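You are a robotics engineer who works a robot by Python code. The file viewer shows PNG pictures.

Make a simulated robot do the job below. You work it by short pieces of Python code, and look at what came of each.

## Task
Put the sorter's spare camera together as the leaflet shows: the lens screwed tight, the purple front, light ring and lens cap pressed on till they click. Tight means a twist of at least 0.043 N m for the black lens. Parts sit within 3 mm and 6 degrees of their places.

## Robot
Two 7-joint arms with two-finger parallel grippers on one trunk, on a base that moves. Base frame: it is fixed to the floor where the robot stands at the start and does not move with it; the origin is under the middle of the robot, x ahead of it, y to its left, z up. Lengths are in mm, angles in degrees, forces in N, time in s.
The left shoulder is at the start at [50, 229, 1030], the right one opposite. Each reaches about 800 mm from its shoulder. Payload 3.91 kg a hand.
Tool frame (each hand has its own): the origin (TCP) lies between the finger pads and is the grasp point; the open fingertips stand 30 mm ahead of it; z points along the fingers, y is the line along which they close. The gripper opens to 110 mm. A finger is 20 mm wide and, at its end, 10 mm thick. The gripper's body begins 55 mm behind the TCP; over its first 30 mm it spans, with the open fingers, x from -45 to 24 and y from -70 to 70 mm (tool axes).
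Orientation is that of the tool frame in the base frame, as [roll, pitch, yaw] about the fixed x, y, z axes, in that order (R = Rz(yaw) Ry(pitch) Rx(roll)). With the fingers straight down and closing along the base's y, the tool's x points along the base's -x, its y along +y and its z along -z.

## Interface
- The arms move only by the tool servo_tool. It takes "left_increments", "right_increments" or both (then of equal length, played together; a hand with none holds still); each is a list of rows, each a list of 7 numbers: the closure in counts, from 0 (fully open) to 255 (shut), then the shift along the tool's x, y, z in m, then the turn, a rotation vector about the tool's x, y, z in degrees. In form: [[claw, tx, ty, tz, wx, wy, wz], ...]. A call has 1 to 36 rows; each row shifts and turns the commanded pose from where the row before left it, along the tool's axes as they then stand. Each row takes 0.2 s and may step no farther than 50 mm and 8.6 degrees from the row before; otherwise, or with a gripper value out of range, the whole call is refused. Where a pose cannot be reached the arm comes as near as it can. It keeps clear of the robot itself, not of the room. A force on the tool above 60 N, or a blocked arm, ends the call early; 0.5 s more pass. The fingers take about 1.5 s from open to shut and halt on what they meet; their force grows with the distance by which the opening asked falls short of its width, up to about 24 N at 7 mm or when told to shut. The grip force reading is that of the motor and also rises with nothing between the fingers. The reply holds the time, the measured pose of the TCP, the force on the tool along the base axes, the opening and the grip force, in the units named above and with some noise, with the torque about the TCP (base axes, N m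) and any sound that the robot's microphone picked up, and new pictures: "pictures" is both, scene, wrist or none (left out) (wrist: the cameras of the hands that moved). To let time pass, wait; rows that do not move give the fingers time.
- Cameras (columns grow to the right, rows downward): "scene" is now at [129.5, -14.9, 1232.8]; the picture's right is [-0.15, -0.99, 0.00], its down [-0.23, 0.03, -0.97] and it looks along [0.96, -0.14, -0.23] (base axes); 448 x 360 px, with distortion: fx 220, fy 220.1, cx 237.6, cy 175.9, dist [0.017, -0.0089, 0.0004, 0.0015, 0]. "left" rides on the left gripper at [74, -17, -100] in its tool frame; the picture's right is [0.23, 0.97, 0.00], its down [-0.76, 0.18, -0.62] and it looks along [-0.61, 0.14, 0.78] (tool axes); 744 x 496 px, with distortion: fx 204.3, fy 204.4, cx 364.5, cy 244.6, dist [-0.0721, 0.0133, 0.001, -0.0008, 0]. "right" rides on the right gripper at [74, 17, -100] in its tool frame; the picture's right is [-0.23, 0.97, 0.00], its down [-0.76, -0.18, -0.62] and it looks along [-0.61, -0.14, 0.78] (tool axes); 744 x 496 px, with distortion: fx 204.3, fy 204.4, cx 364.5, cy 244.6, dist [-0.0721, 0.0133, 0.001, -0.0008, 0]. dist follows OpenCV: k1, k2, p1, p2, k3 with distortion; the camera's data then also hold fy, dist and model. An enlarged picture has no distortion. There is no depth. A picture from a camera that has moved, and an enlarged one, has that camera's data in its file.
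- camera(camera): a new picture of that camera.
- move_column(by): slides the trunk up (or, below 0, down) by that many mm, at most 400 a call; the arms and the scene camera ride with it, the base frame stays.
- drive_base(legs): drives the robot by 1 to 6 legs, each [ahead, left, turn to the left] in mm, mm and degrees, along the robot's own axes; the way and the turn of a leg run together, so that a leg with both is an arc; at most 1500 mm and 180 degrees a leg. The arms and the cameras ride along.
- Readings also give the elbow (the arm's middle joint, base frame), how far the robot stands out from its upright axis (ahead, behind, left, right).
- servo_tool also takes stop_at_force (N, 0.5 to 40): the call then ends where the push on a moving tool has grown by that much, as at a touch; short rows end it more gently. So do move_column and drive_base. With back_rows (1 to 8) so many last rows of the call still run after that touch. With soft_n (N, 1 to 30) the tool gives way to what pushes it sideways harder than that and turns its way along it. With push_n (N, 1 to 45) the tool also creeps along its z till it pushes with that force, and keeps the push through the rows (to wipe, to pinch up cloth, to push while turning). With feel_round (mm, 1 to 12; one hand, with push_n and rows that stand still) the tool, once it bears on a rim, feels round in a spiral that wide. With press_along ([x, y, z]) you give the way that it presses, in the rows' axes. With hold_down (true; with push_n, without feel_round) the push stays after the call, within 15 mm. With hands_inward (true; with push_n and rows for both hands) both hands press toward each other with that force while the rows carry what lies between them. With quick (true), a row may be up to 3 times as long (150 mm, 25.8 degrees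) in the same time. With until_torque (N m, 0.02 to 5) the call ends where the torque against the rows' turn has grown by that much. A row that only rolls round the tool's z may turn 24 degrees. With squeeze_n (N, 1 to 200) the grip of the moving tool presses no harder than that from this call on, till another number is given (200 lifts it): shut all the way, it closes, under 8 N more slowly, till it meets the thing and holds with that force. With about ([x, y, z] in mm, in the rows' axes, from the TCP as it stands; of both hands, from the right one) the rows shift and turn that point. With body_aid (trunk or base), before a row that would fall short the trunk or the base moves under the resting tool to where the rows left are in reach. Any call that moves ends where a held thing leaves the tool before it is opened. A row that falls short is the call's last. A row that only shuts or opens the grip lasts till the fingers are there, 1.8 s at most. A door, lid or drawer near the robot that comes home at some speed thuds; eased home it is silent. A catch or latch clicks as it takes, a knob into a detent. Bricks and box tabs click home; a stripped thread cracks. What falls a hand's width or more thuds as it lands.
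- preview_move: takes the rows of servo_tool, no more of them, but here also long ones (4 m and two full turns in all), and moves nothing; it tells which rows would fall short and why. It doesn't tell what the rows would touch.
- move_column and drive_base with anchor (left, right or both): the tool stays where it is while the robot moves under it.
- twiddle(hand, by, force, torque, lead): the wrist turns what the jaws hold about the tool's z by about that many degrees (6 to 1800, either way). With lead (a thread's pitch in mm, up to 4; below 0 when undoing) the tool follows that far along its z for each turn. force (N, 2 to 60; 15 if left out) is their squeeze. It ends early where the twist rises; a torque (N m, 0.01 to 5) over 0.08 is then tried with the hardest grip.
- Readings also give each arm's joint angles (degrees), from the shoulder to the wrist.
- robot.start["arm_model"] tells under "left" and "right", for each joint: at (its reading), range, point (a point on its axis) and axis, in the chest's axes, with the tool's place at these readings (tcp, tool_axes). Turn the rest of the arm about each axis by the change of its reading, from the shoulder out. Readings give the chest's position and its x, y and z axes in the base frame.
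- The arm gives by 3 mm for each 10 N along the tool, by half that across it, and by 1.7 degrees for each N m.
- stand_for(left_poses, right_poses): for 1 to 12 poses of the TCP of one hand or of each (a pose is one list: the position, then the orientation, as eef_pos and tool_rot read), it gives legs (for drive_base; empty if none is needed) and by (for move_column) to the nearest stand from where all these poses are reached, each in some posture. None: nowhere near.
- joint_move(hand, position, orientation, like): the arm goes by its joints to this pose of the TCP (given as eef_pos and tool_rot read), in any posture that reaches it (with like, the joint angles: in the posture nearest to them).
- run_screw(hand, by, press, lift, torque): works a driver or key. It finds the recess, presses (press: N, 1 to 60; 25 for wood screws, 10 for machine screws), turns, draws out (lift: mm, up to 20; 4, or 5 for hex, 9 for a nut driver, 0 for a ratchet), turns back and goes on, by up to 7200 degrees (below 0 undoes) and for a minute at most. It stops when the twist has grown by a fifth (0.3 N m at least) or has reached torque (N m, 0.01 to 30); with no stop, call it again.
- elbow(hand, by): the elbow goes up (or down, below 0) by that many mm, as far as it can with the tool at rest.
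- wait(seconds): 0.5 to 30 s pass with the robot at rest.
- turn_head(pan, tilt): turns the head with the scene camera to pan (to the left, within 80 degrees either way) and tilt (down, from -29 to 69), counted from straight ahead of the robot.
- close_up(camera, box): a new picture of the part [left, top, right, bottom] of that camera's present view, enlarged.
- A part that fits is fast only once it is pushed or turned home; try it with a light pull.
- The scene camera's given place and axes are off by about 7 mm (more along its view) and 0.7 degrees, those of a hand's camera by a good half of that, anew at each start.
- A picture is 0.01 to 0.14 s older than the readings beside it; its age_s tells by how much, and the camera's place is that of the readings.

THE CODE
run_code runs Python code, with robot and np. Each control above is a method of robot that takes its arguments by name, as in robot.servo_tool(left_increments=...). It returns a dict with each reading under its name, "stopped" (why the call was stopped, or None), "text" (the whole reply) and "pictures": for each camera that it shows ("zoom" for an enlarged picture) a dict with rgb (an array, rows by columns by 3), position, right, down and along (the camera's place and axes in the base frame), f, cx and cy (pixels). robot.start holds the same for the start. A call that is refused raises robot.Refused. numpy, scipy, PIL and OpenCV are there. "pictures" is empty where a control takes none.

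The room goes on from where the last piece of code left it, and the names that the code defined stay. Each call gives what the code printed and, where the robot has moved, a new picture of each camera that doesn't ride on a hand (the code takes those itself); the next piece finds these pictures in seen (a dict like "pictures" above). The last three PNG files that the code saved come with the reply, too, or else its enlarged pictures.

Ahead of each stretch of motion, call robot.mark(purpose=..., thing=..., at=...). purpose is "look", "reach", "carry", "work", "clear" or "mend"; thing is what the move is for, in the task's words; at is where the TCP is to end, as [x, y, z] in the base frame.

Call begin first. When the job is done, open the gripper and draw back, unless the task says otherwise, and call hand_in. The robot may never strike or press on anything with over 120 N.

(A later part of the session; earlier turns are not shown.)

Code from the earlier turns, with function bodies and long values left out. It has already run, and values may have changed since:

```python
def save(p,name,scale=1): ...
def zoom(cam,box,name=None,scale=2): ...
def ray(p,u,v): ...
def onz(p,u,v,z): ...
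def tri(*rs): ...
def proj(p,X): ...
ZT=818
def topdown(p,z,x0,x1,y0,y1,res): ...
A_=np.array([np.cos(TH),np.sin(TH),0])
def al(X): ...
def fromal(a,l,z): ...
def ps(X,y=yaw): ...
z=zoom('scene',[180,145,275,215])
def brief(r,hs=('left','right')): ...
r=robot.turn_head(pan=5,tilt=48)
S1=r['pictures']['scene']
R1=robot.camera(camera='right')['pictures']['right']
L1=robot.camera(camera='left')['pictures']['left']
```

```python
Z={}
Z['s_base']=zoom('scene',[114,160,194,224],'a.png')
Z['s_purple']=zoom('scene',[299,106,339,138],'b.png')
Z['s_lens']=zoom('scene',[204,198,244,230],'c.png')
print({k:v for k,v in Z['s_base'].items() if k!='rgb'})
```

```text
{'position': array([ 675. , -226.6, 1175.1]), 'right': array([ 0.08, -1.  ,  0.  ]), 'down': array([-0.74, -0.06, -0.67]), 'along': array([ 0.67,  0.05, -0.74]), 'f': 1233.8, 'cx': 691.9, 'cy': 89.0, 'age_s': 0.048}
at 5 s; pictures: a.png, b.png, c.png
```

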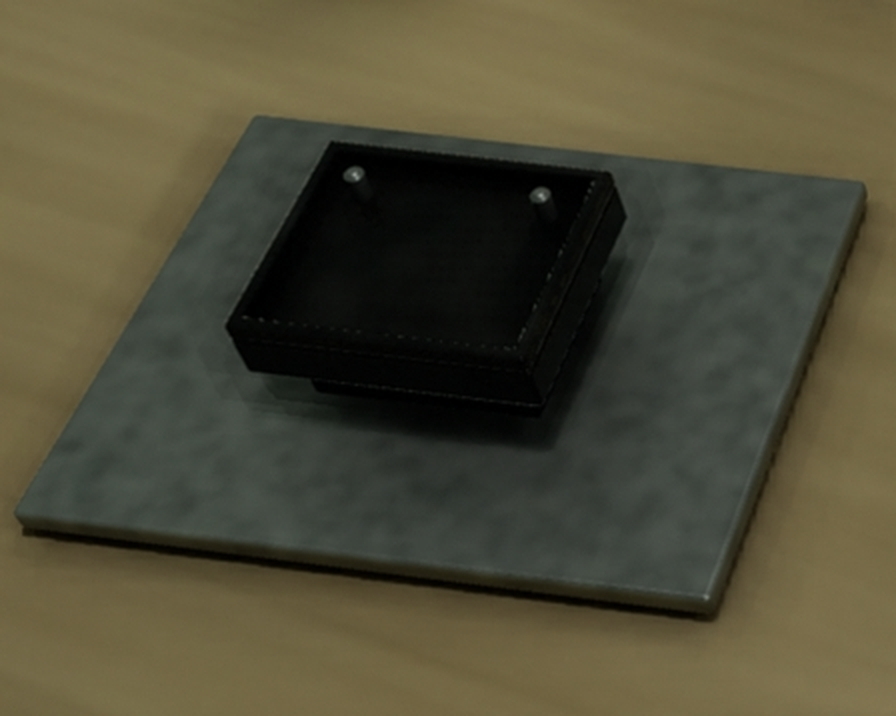

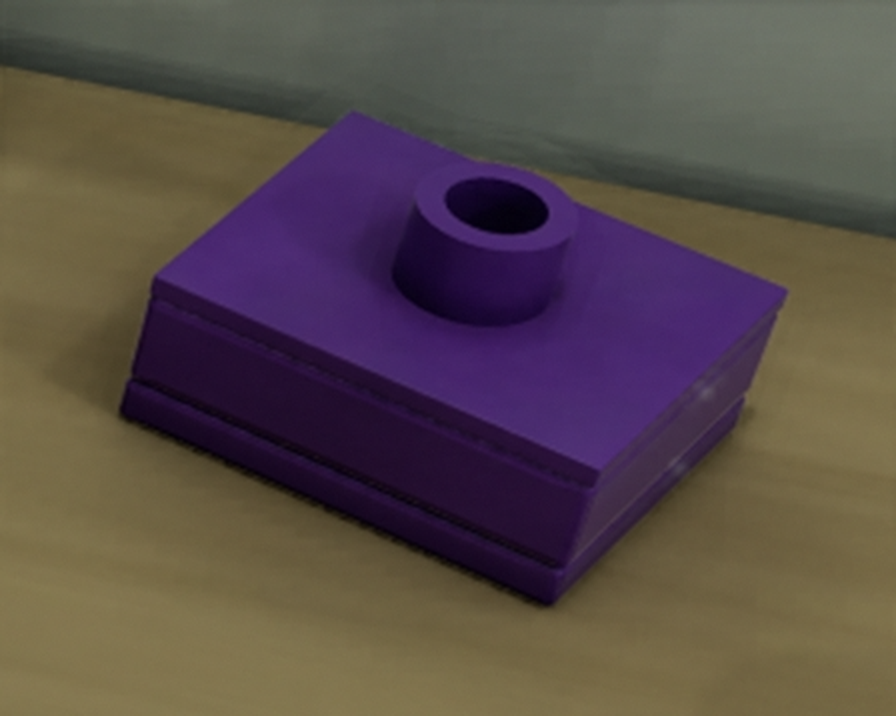

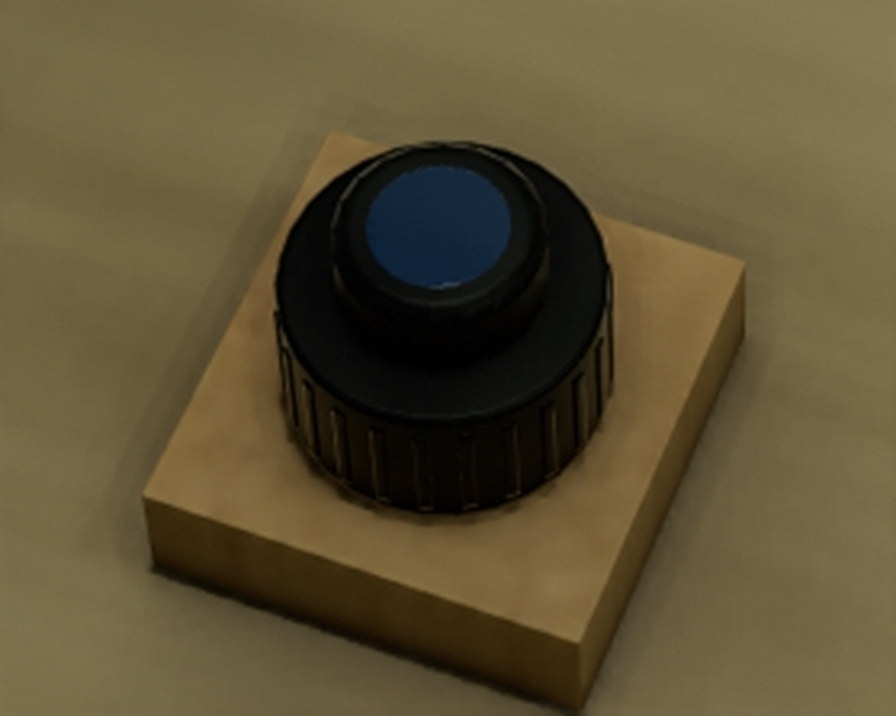

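```python
Z['s_board']=zoom('scene',[396,228,440,263],'a.png')
Z['s_ring']=zoom('scene',[176,137,211,165],'b.png')
Z['s_cap']=zoom('scene',[127,134,162,162],'c.png')
```

```text
at 5 s; pictures: a.png, b.png, c.png
```

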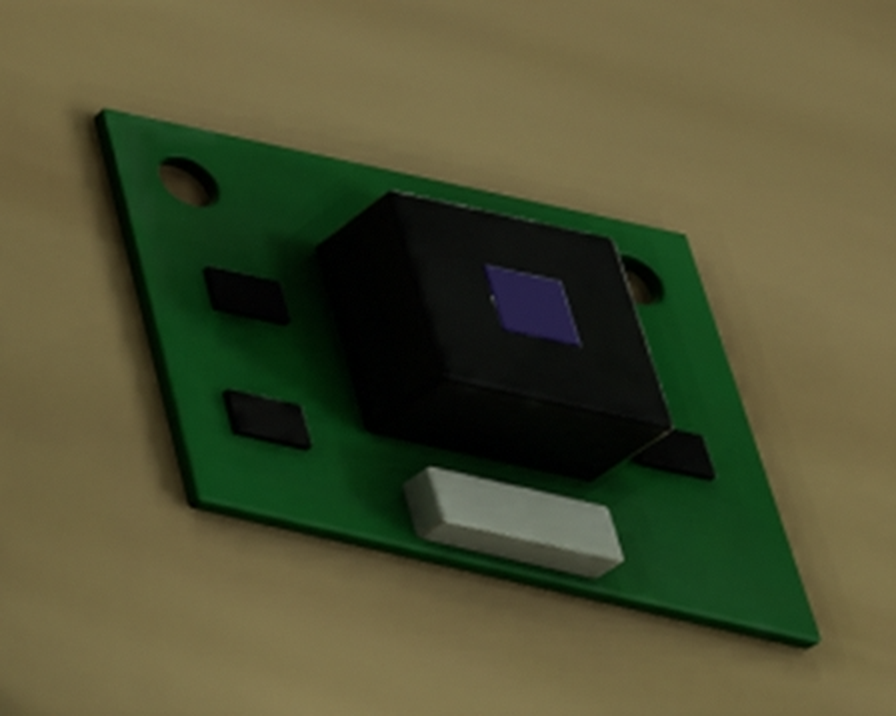

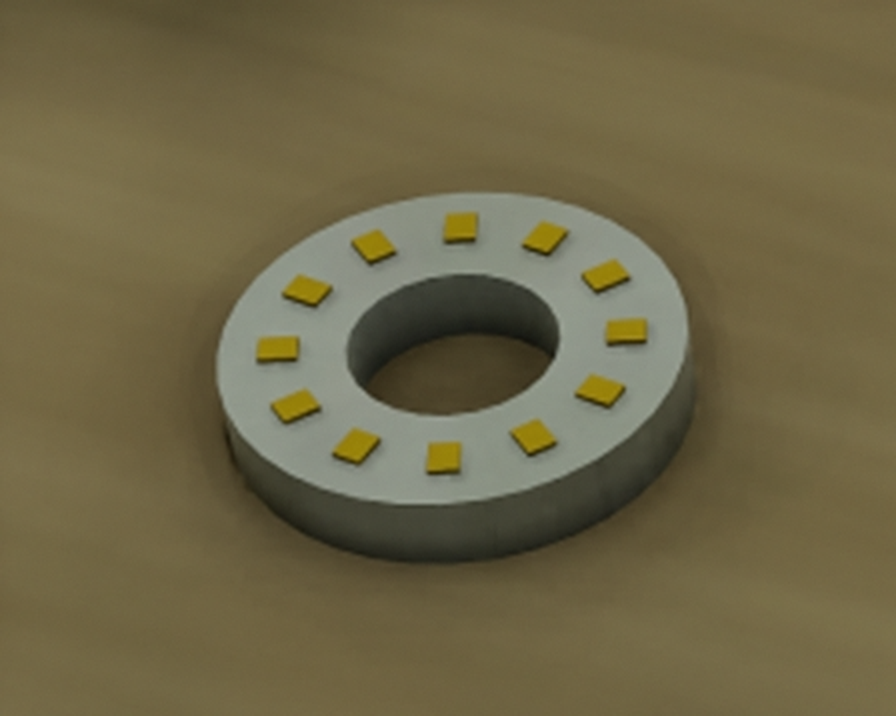

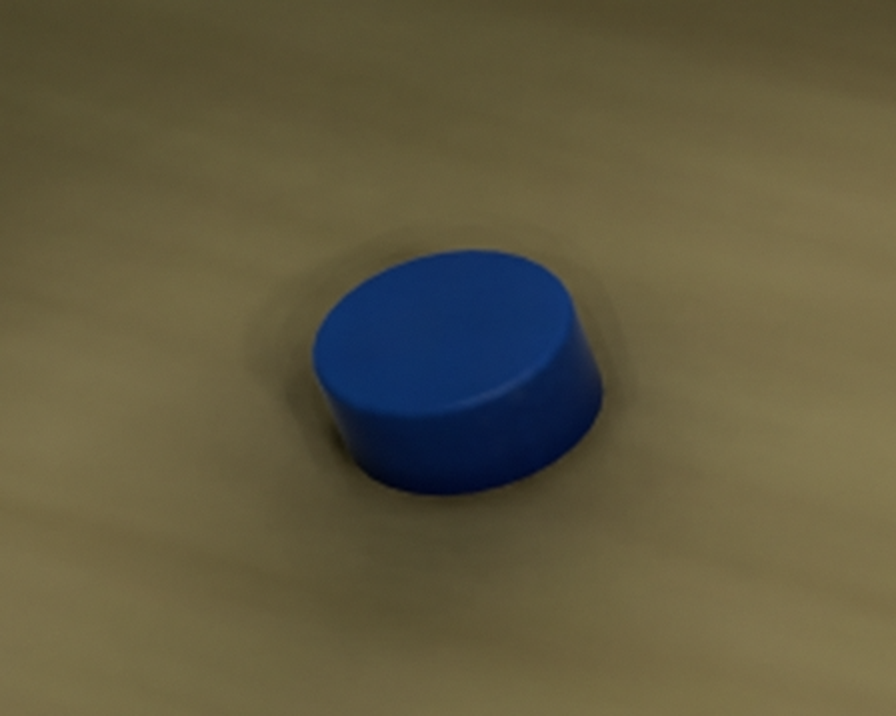

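```python
Z['r_board']=zoom('right',[249,92,309,132],'a.png',1.5)
Z['r_base']=zoom('right',[525,35,675,135],'b.png',1.5)
Z['r_purple']=zoom('right',[356,236,416,276],'c.png',1.5)
print(Z['r_board']['rgb'].shape)
```

```text
(500, 744, 3)
at 5 s; pictures: a.png, b.png, c.png
```

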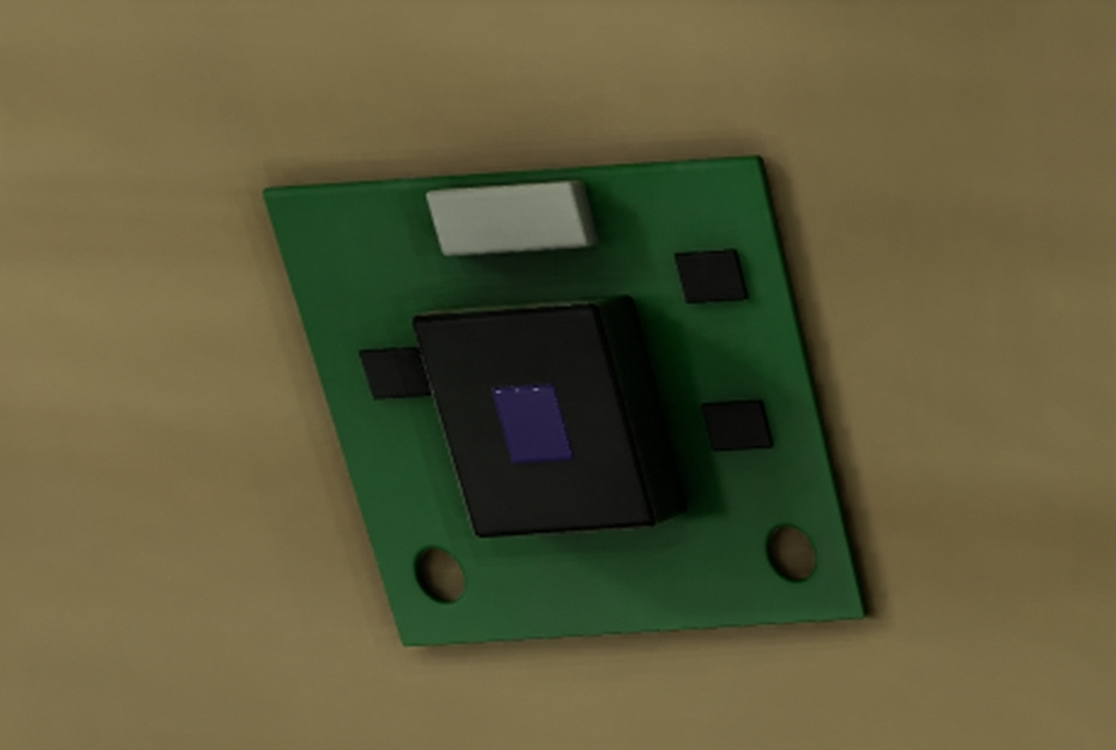

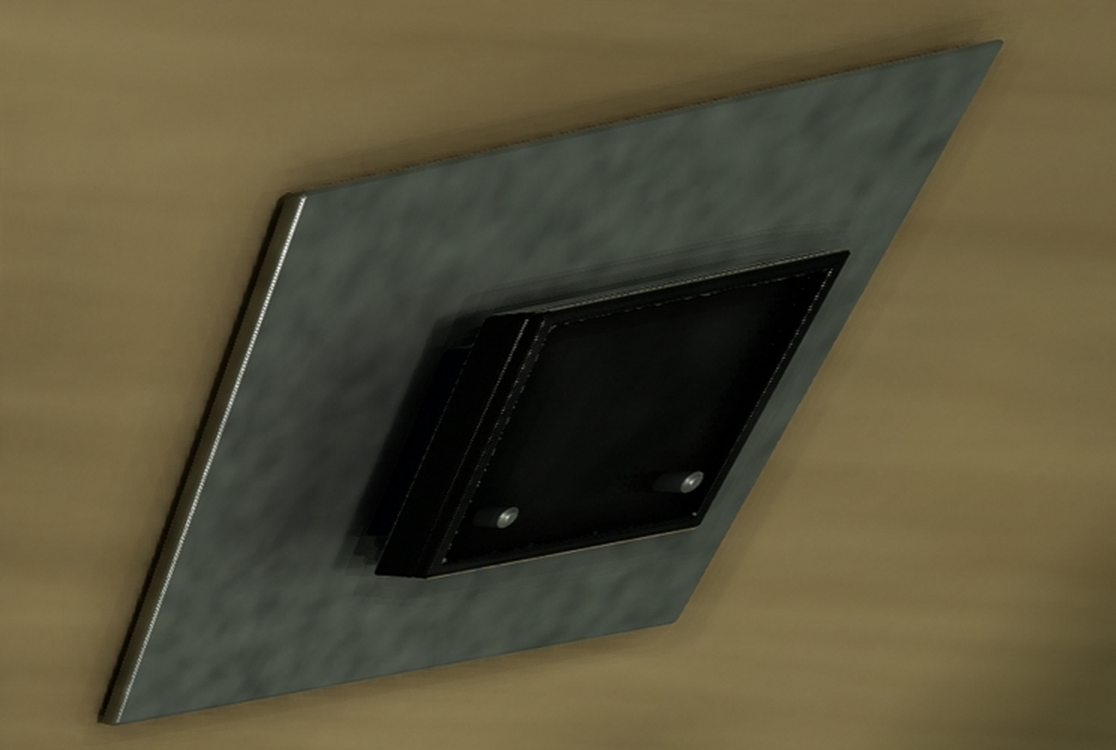

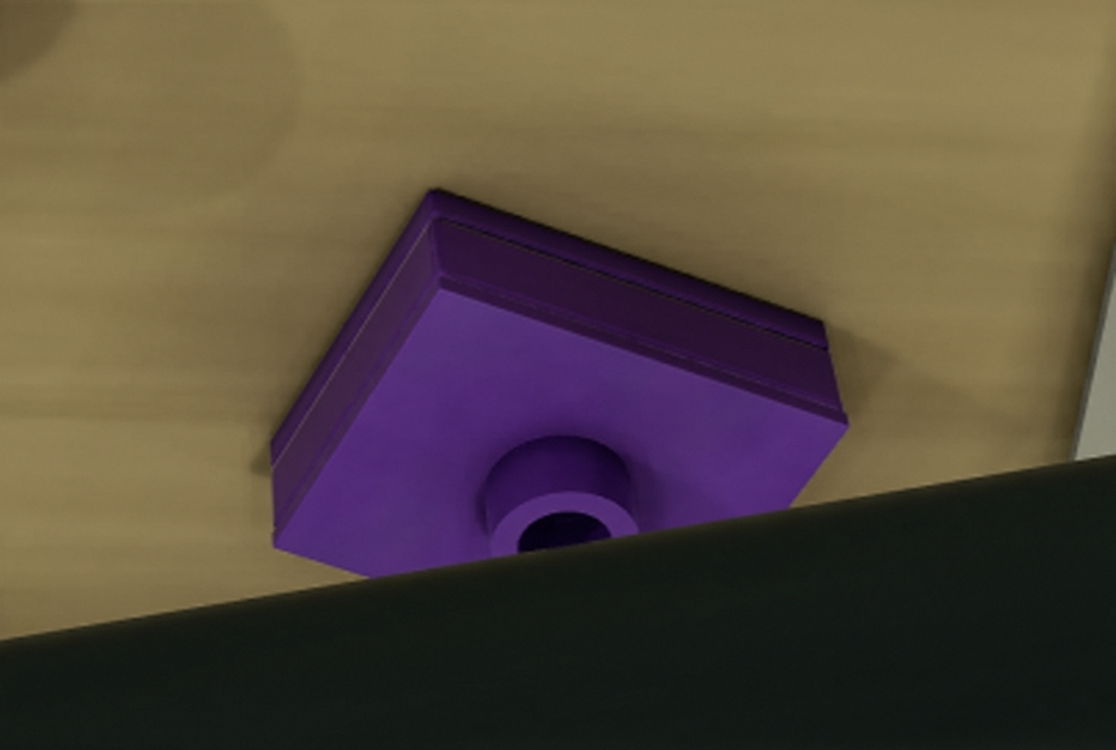

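```python
Z['l_base']=zoom('left',[320,0,455,90],'a.png',1.5)
Z['l_ring']=zoom('left',[310,85,430,165],'b.png',1.5)
Z['r_lens']=zoom('right',[464,50,539,100],'c.png',1.5)
```

```text
at 5 s; pictures: a.png, b.png, c.png
```

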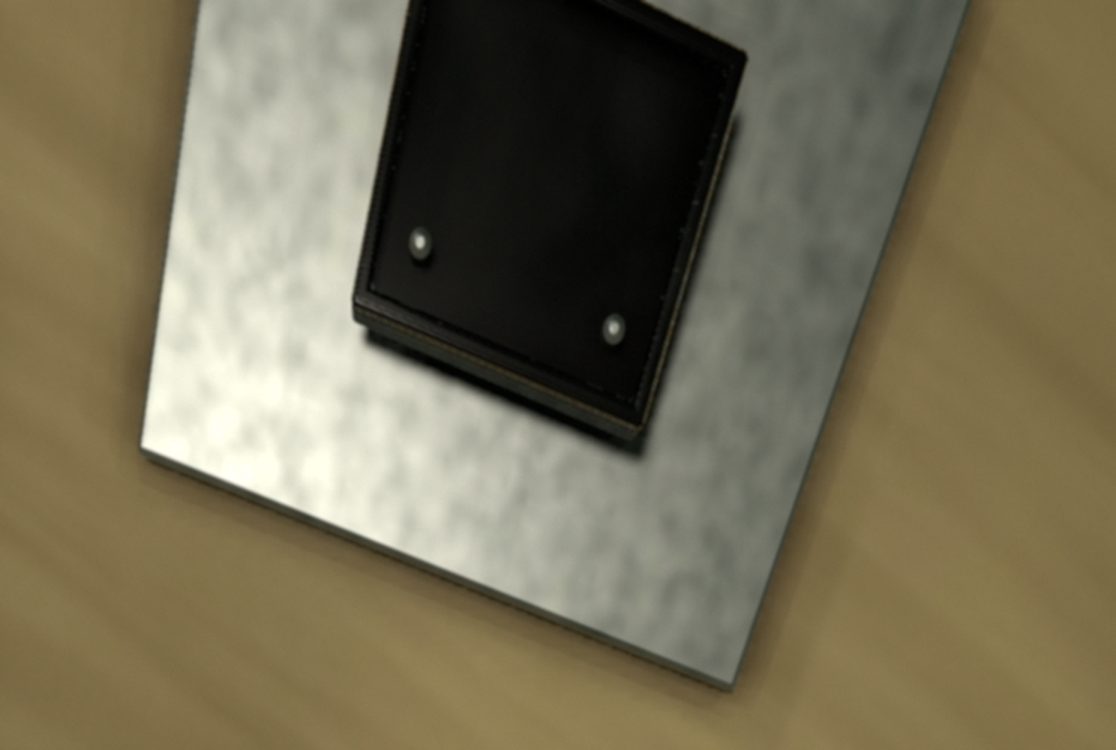

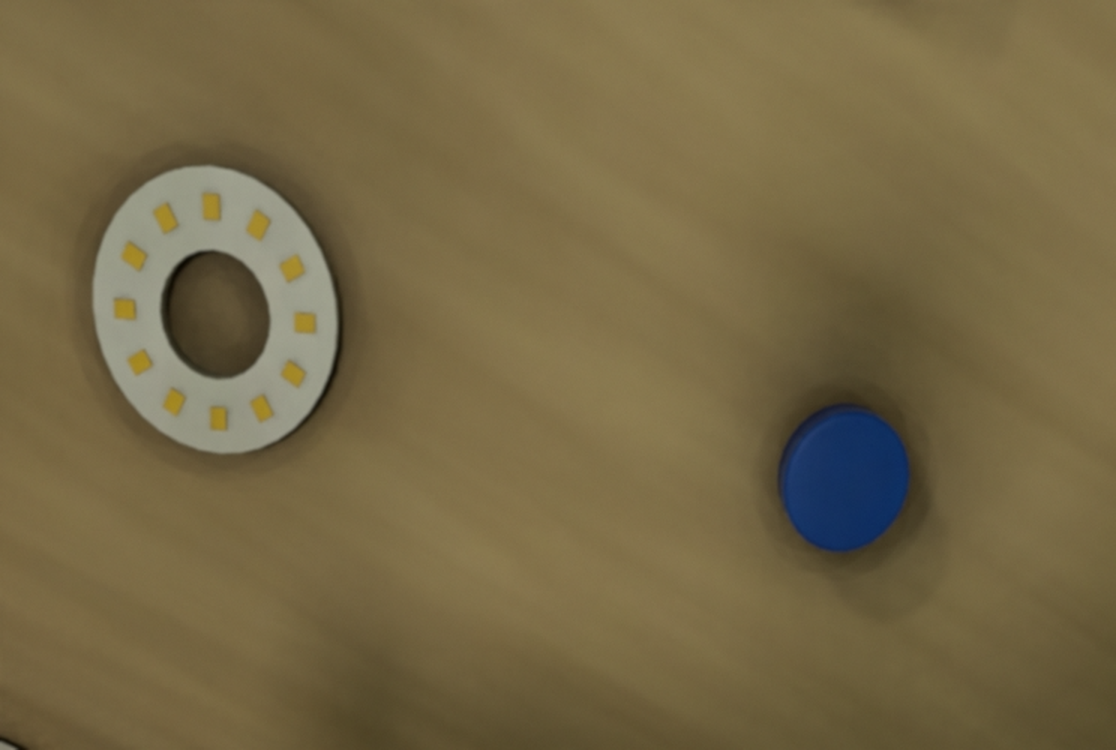

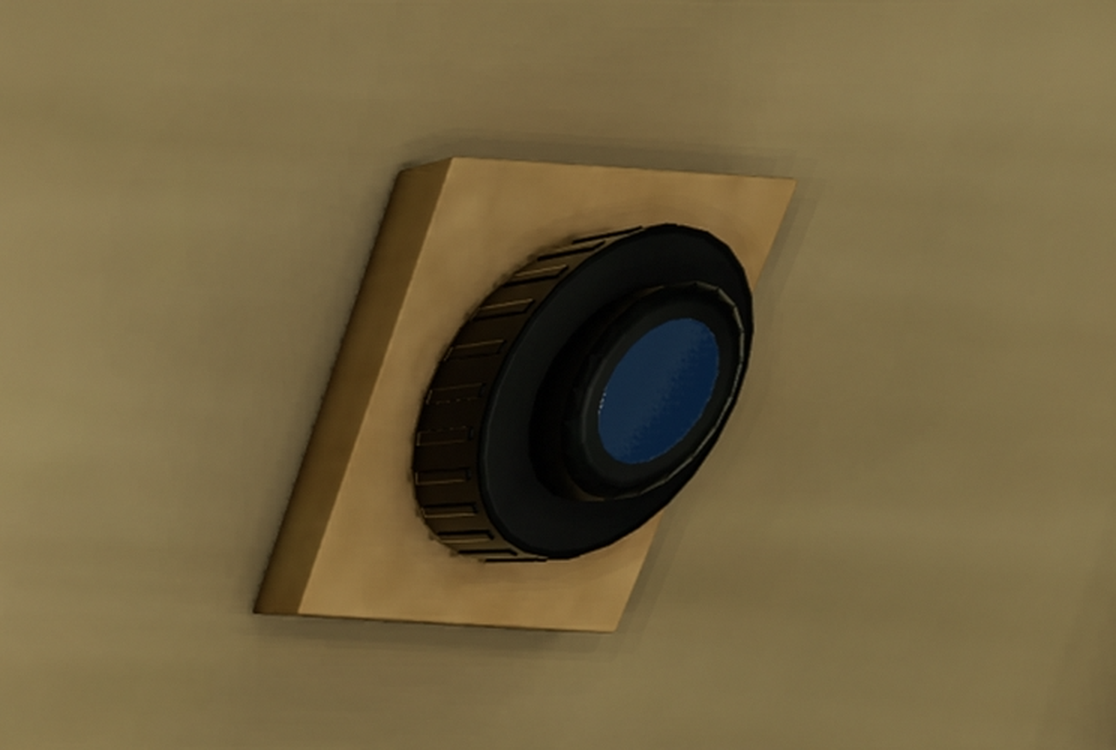

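```python
Z['r_ring']=zoom('right',[512,135,617,205],'a.png',1.5)
Z['l_purple']=zoom('left',[114,138,174,178],'b.png',1.5)
Z['s_leaf']=zoom('scene',[175,15,305,120],'c.png',2.5)
```

```text
at 5 s; pictures: a.png, b.png, c.png
```

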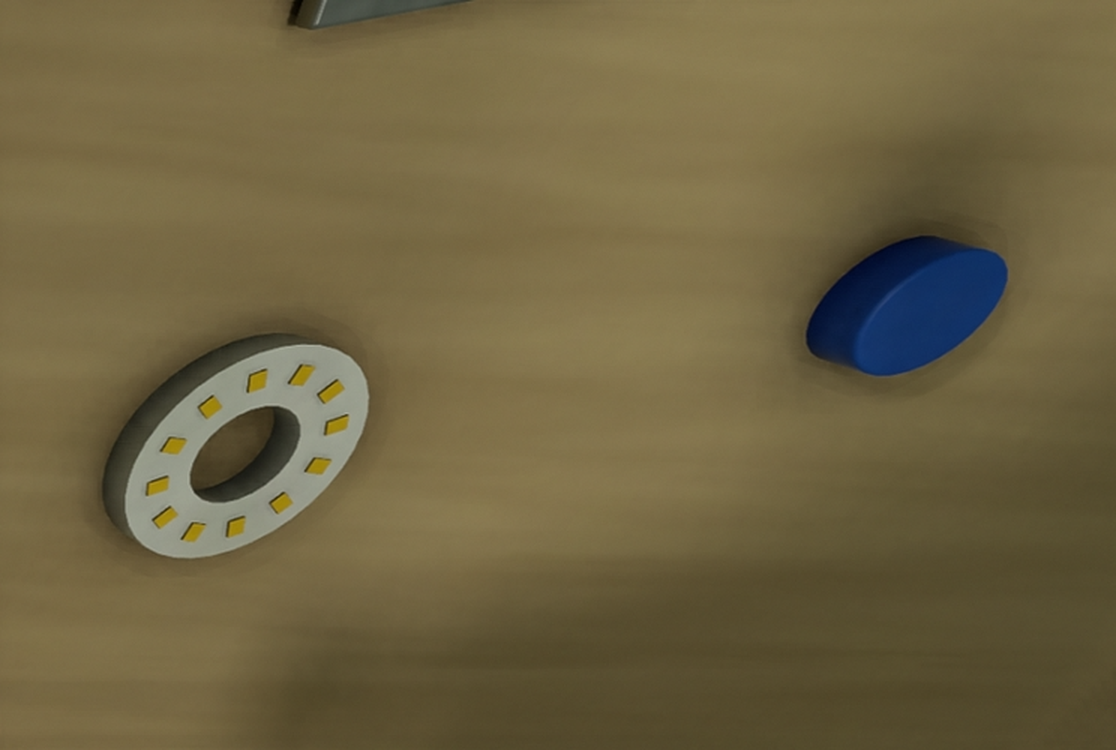

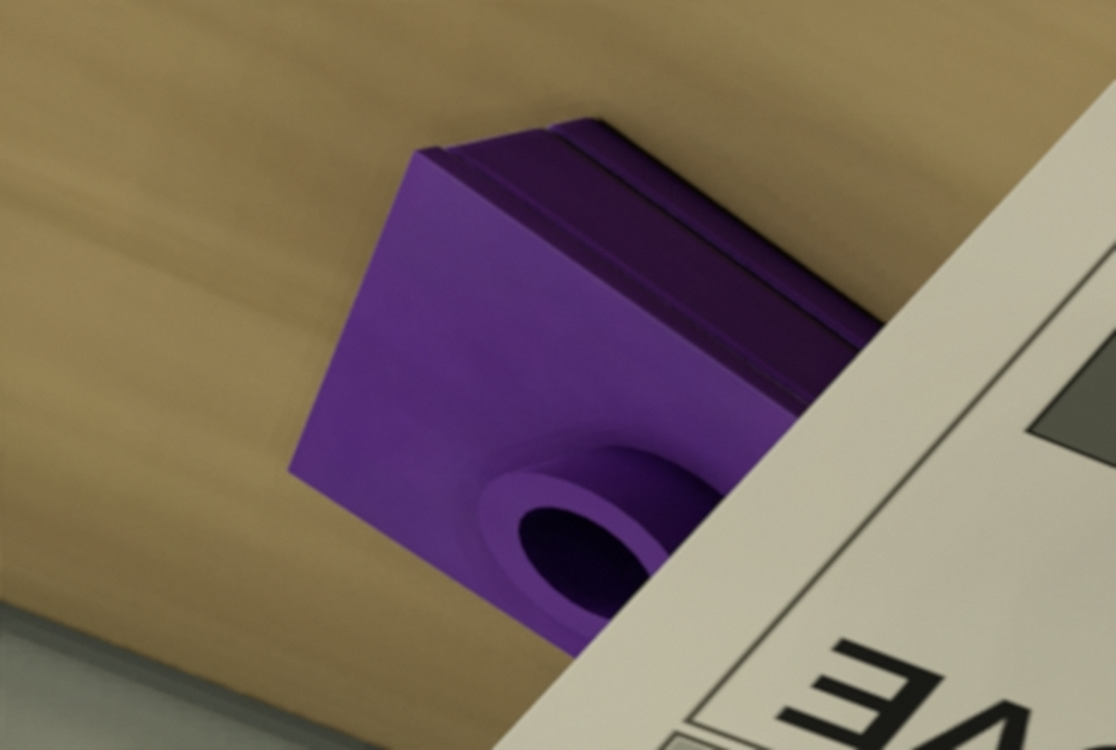

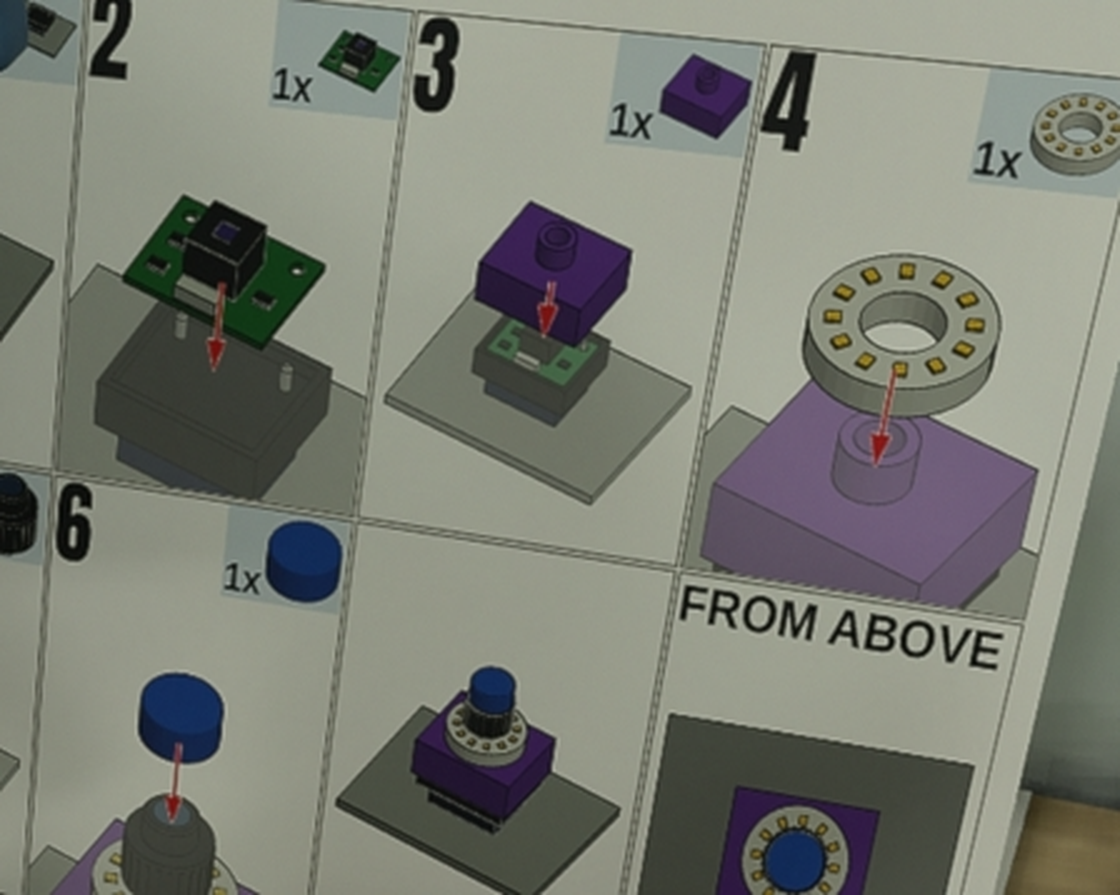

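```python
for k,v in Z.items(): print(k,v['position'],np.round(v['along'],4).tolist(),np.round(v['right'],4).tolist(),v['f'],v['cx'],v['cy'],v['rgb'].shape)
r=robot.camera(camera='right'); print(r['text']); print(r.keys())
Z['r_f1']=zoom('right',[215,200,335,300],'a.png',1.5)
Z['r_f2']=zoom('right',[420,165,540,255],'b.png',1.5)
```

```text
s_base [ 675.  -226.6 1175.1] [0.6674, 0.0523, -0.7428] [0.0782, -0.9969, 0.0] 1233.8 691.9 89.0 (358, 448, 3)
s_purple [ 675.  -226.6 1175.1] [0.6674, 0.0523, -0.7428] [0.0782, -0.9969, 0.0] 2467.5 -684.7 781.3 (358, 448, 3)
s_lens [ 675.  -226.6 1175.1] [0.6674, 0.0523, -0.7428] [0.0782, -0.9969, 0.0] 2467.5 376.6 -247.7 (358, 448, 3)
s_board [ 675.  -226.6 1175.1] [0.6674, 0.0523, -0.7428] [0.0782, -0.9969, 0.0] 2272.1 -1617.3 -531.5 (358, 448, 3)
s_ring [ 675.  -226.6 1175.1] [0.6674, 0.0523, -0.7428] [0.0782, -0.9969, 0.0] 2815.8 788.5 497.9 (358, 448, 3)
s_cap [ 675.  -226.6 1175.1] [0.6674, 0.0523, -0.7428] [0.0782, -0.9969, 0.0] 2824.4 1418.2 536.9 (358, 448, 3)
r_board [ 864.5 -395.8 1190.3] [0.6059, -0.1464, -0.782] [0.2342, 0.9721, -0.0006] 2197.6 1337.7 1745.6 (500, 744, 3)
r_base [ 864.5 -395.8 1190.3] [0.6059, -0.1464, -0.782] [0.2342, 0.9721, -0.0006] 875.7 -734.9 1002.1 (500, 744, 3)
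r_purple [ 864.5 -395.8 1190.3] [0.6059, -0.1464, -0.782] [0.2342, 0.9721, -0.0006] 2516.6 104.8 109.3 (500, 744, 3)
l_base [1026.7  -42.3 1203.7] [0.6082, 0.1374, -0.7818] [-0.2212, 0.9753, -0.0006] 938.7 252.9 1242.2 (500, 744, 3)
l_ring [1026.7  -42.3 1203.7] [0.6082, 0.1374, -0.7818] [-0.2212, 0.9753, -0.0006] 1165.0 337.4 959.6 (500, 744, 3)
r_lens [ 864.5 -395.8 1190.3] [0.6059, -0.1464, -0.782] [0.2342, 0.9721, -0.0006] 1634.0 -821.1 1722.2 (500, 744, 3)
r_ring [ 864.5 -395.8 1190.3] [0.6059, -0.1464, -0.782] [0.2342, 0.9721, -0.0006] 1201.3 -904.8 730.4 (500, 744, 3)
l_purple [1026.7  -42.3 1203.7] [0.6082, 0.1374, -0.7818] [-0.2212, 0.9753, -0.0006] 2091.5 2822.7 1218.4 (500, 744, 3)
s_leaf [ 675.  -226.6 1175.1] [0.6674, 0.0523, -0.7428] [0.0782, -0.9969, 0.0] 756.7 215.9 550.1 (358, 448, 3)
taken
dict_keys(['stopped', 'text', 'taken', 'pictures'])
at 5 s; pictures: a.png, b.png
```

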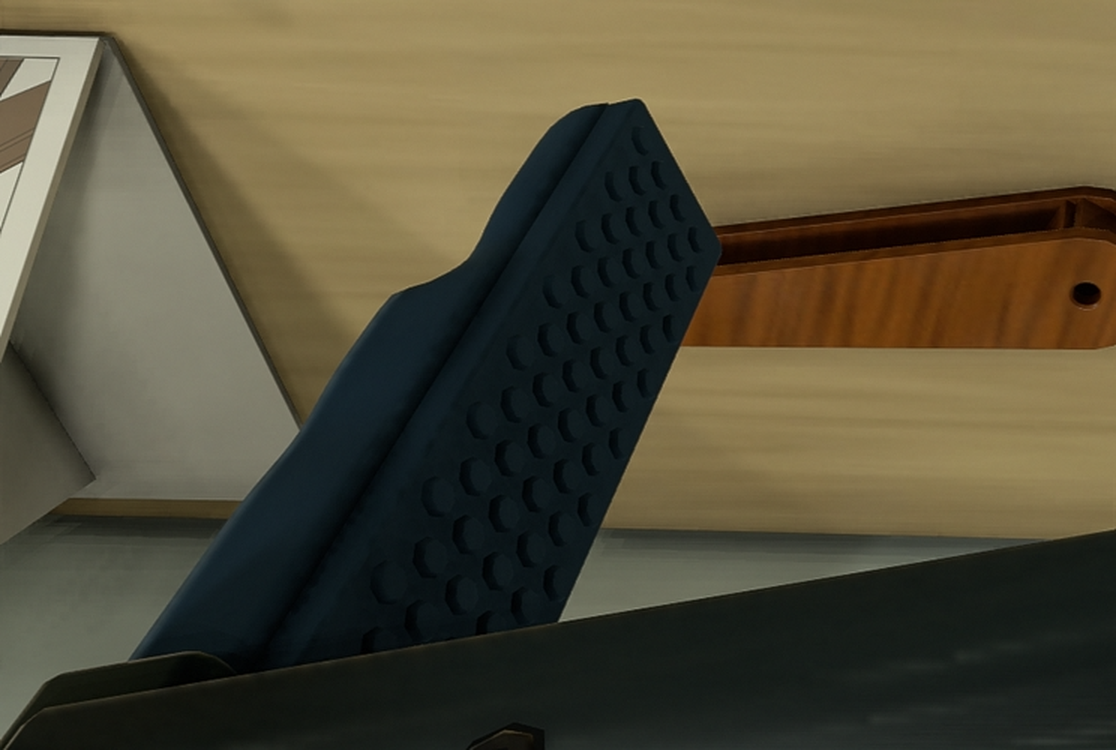

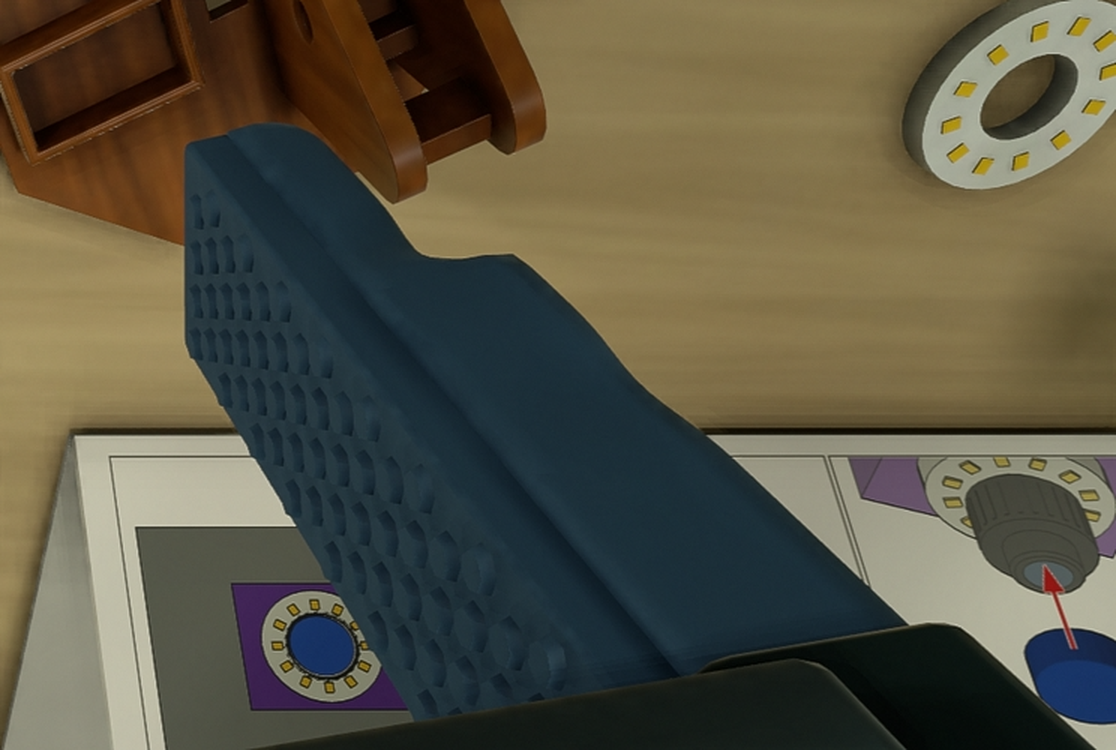

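```python
Z['l_f1']=zoom('left',[195,170,315,260],'a.png',1.5)
Z['l_f2']=zoom('left',[400,205,520,305],'b.png',1.5)
Z['s_rf']=zoom('scene',[345,45,395,95],'c.png',2)
```

```text
at 5 s; pictures: a.png, b.png, c.png
```

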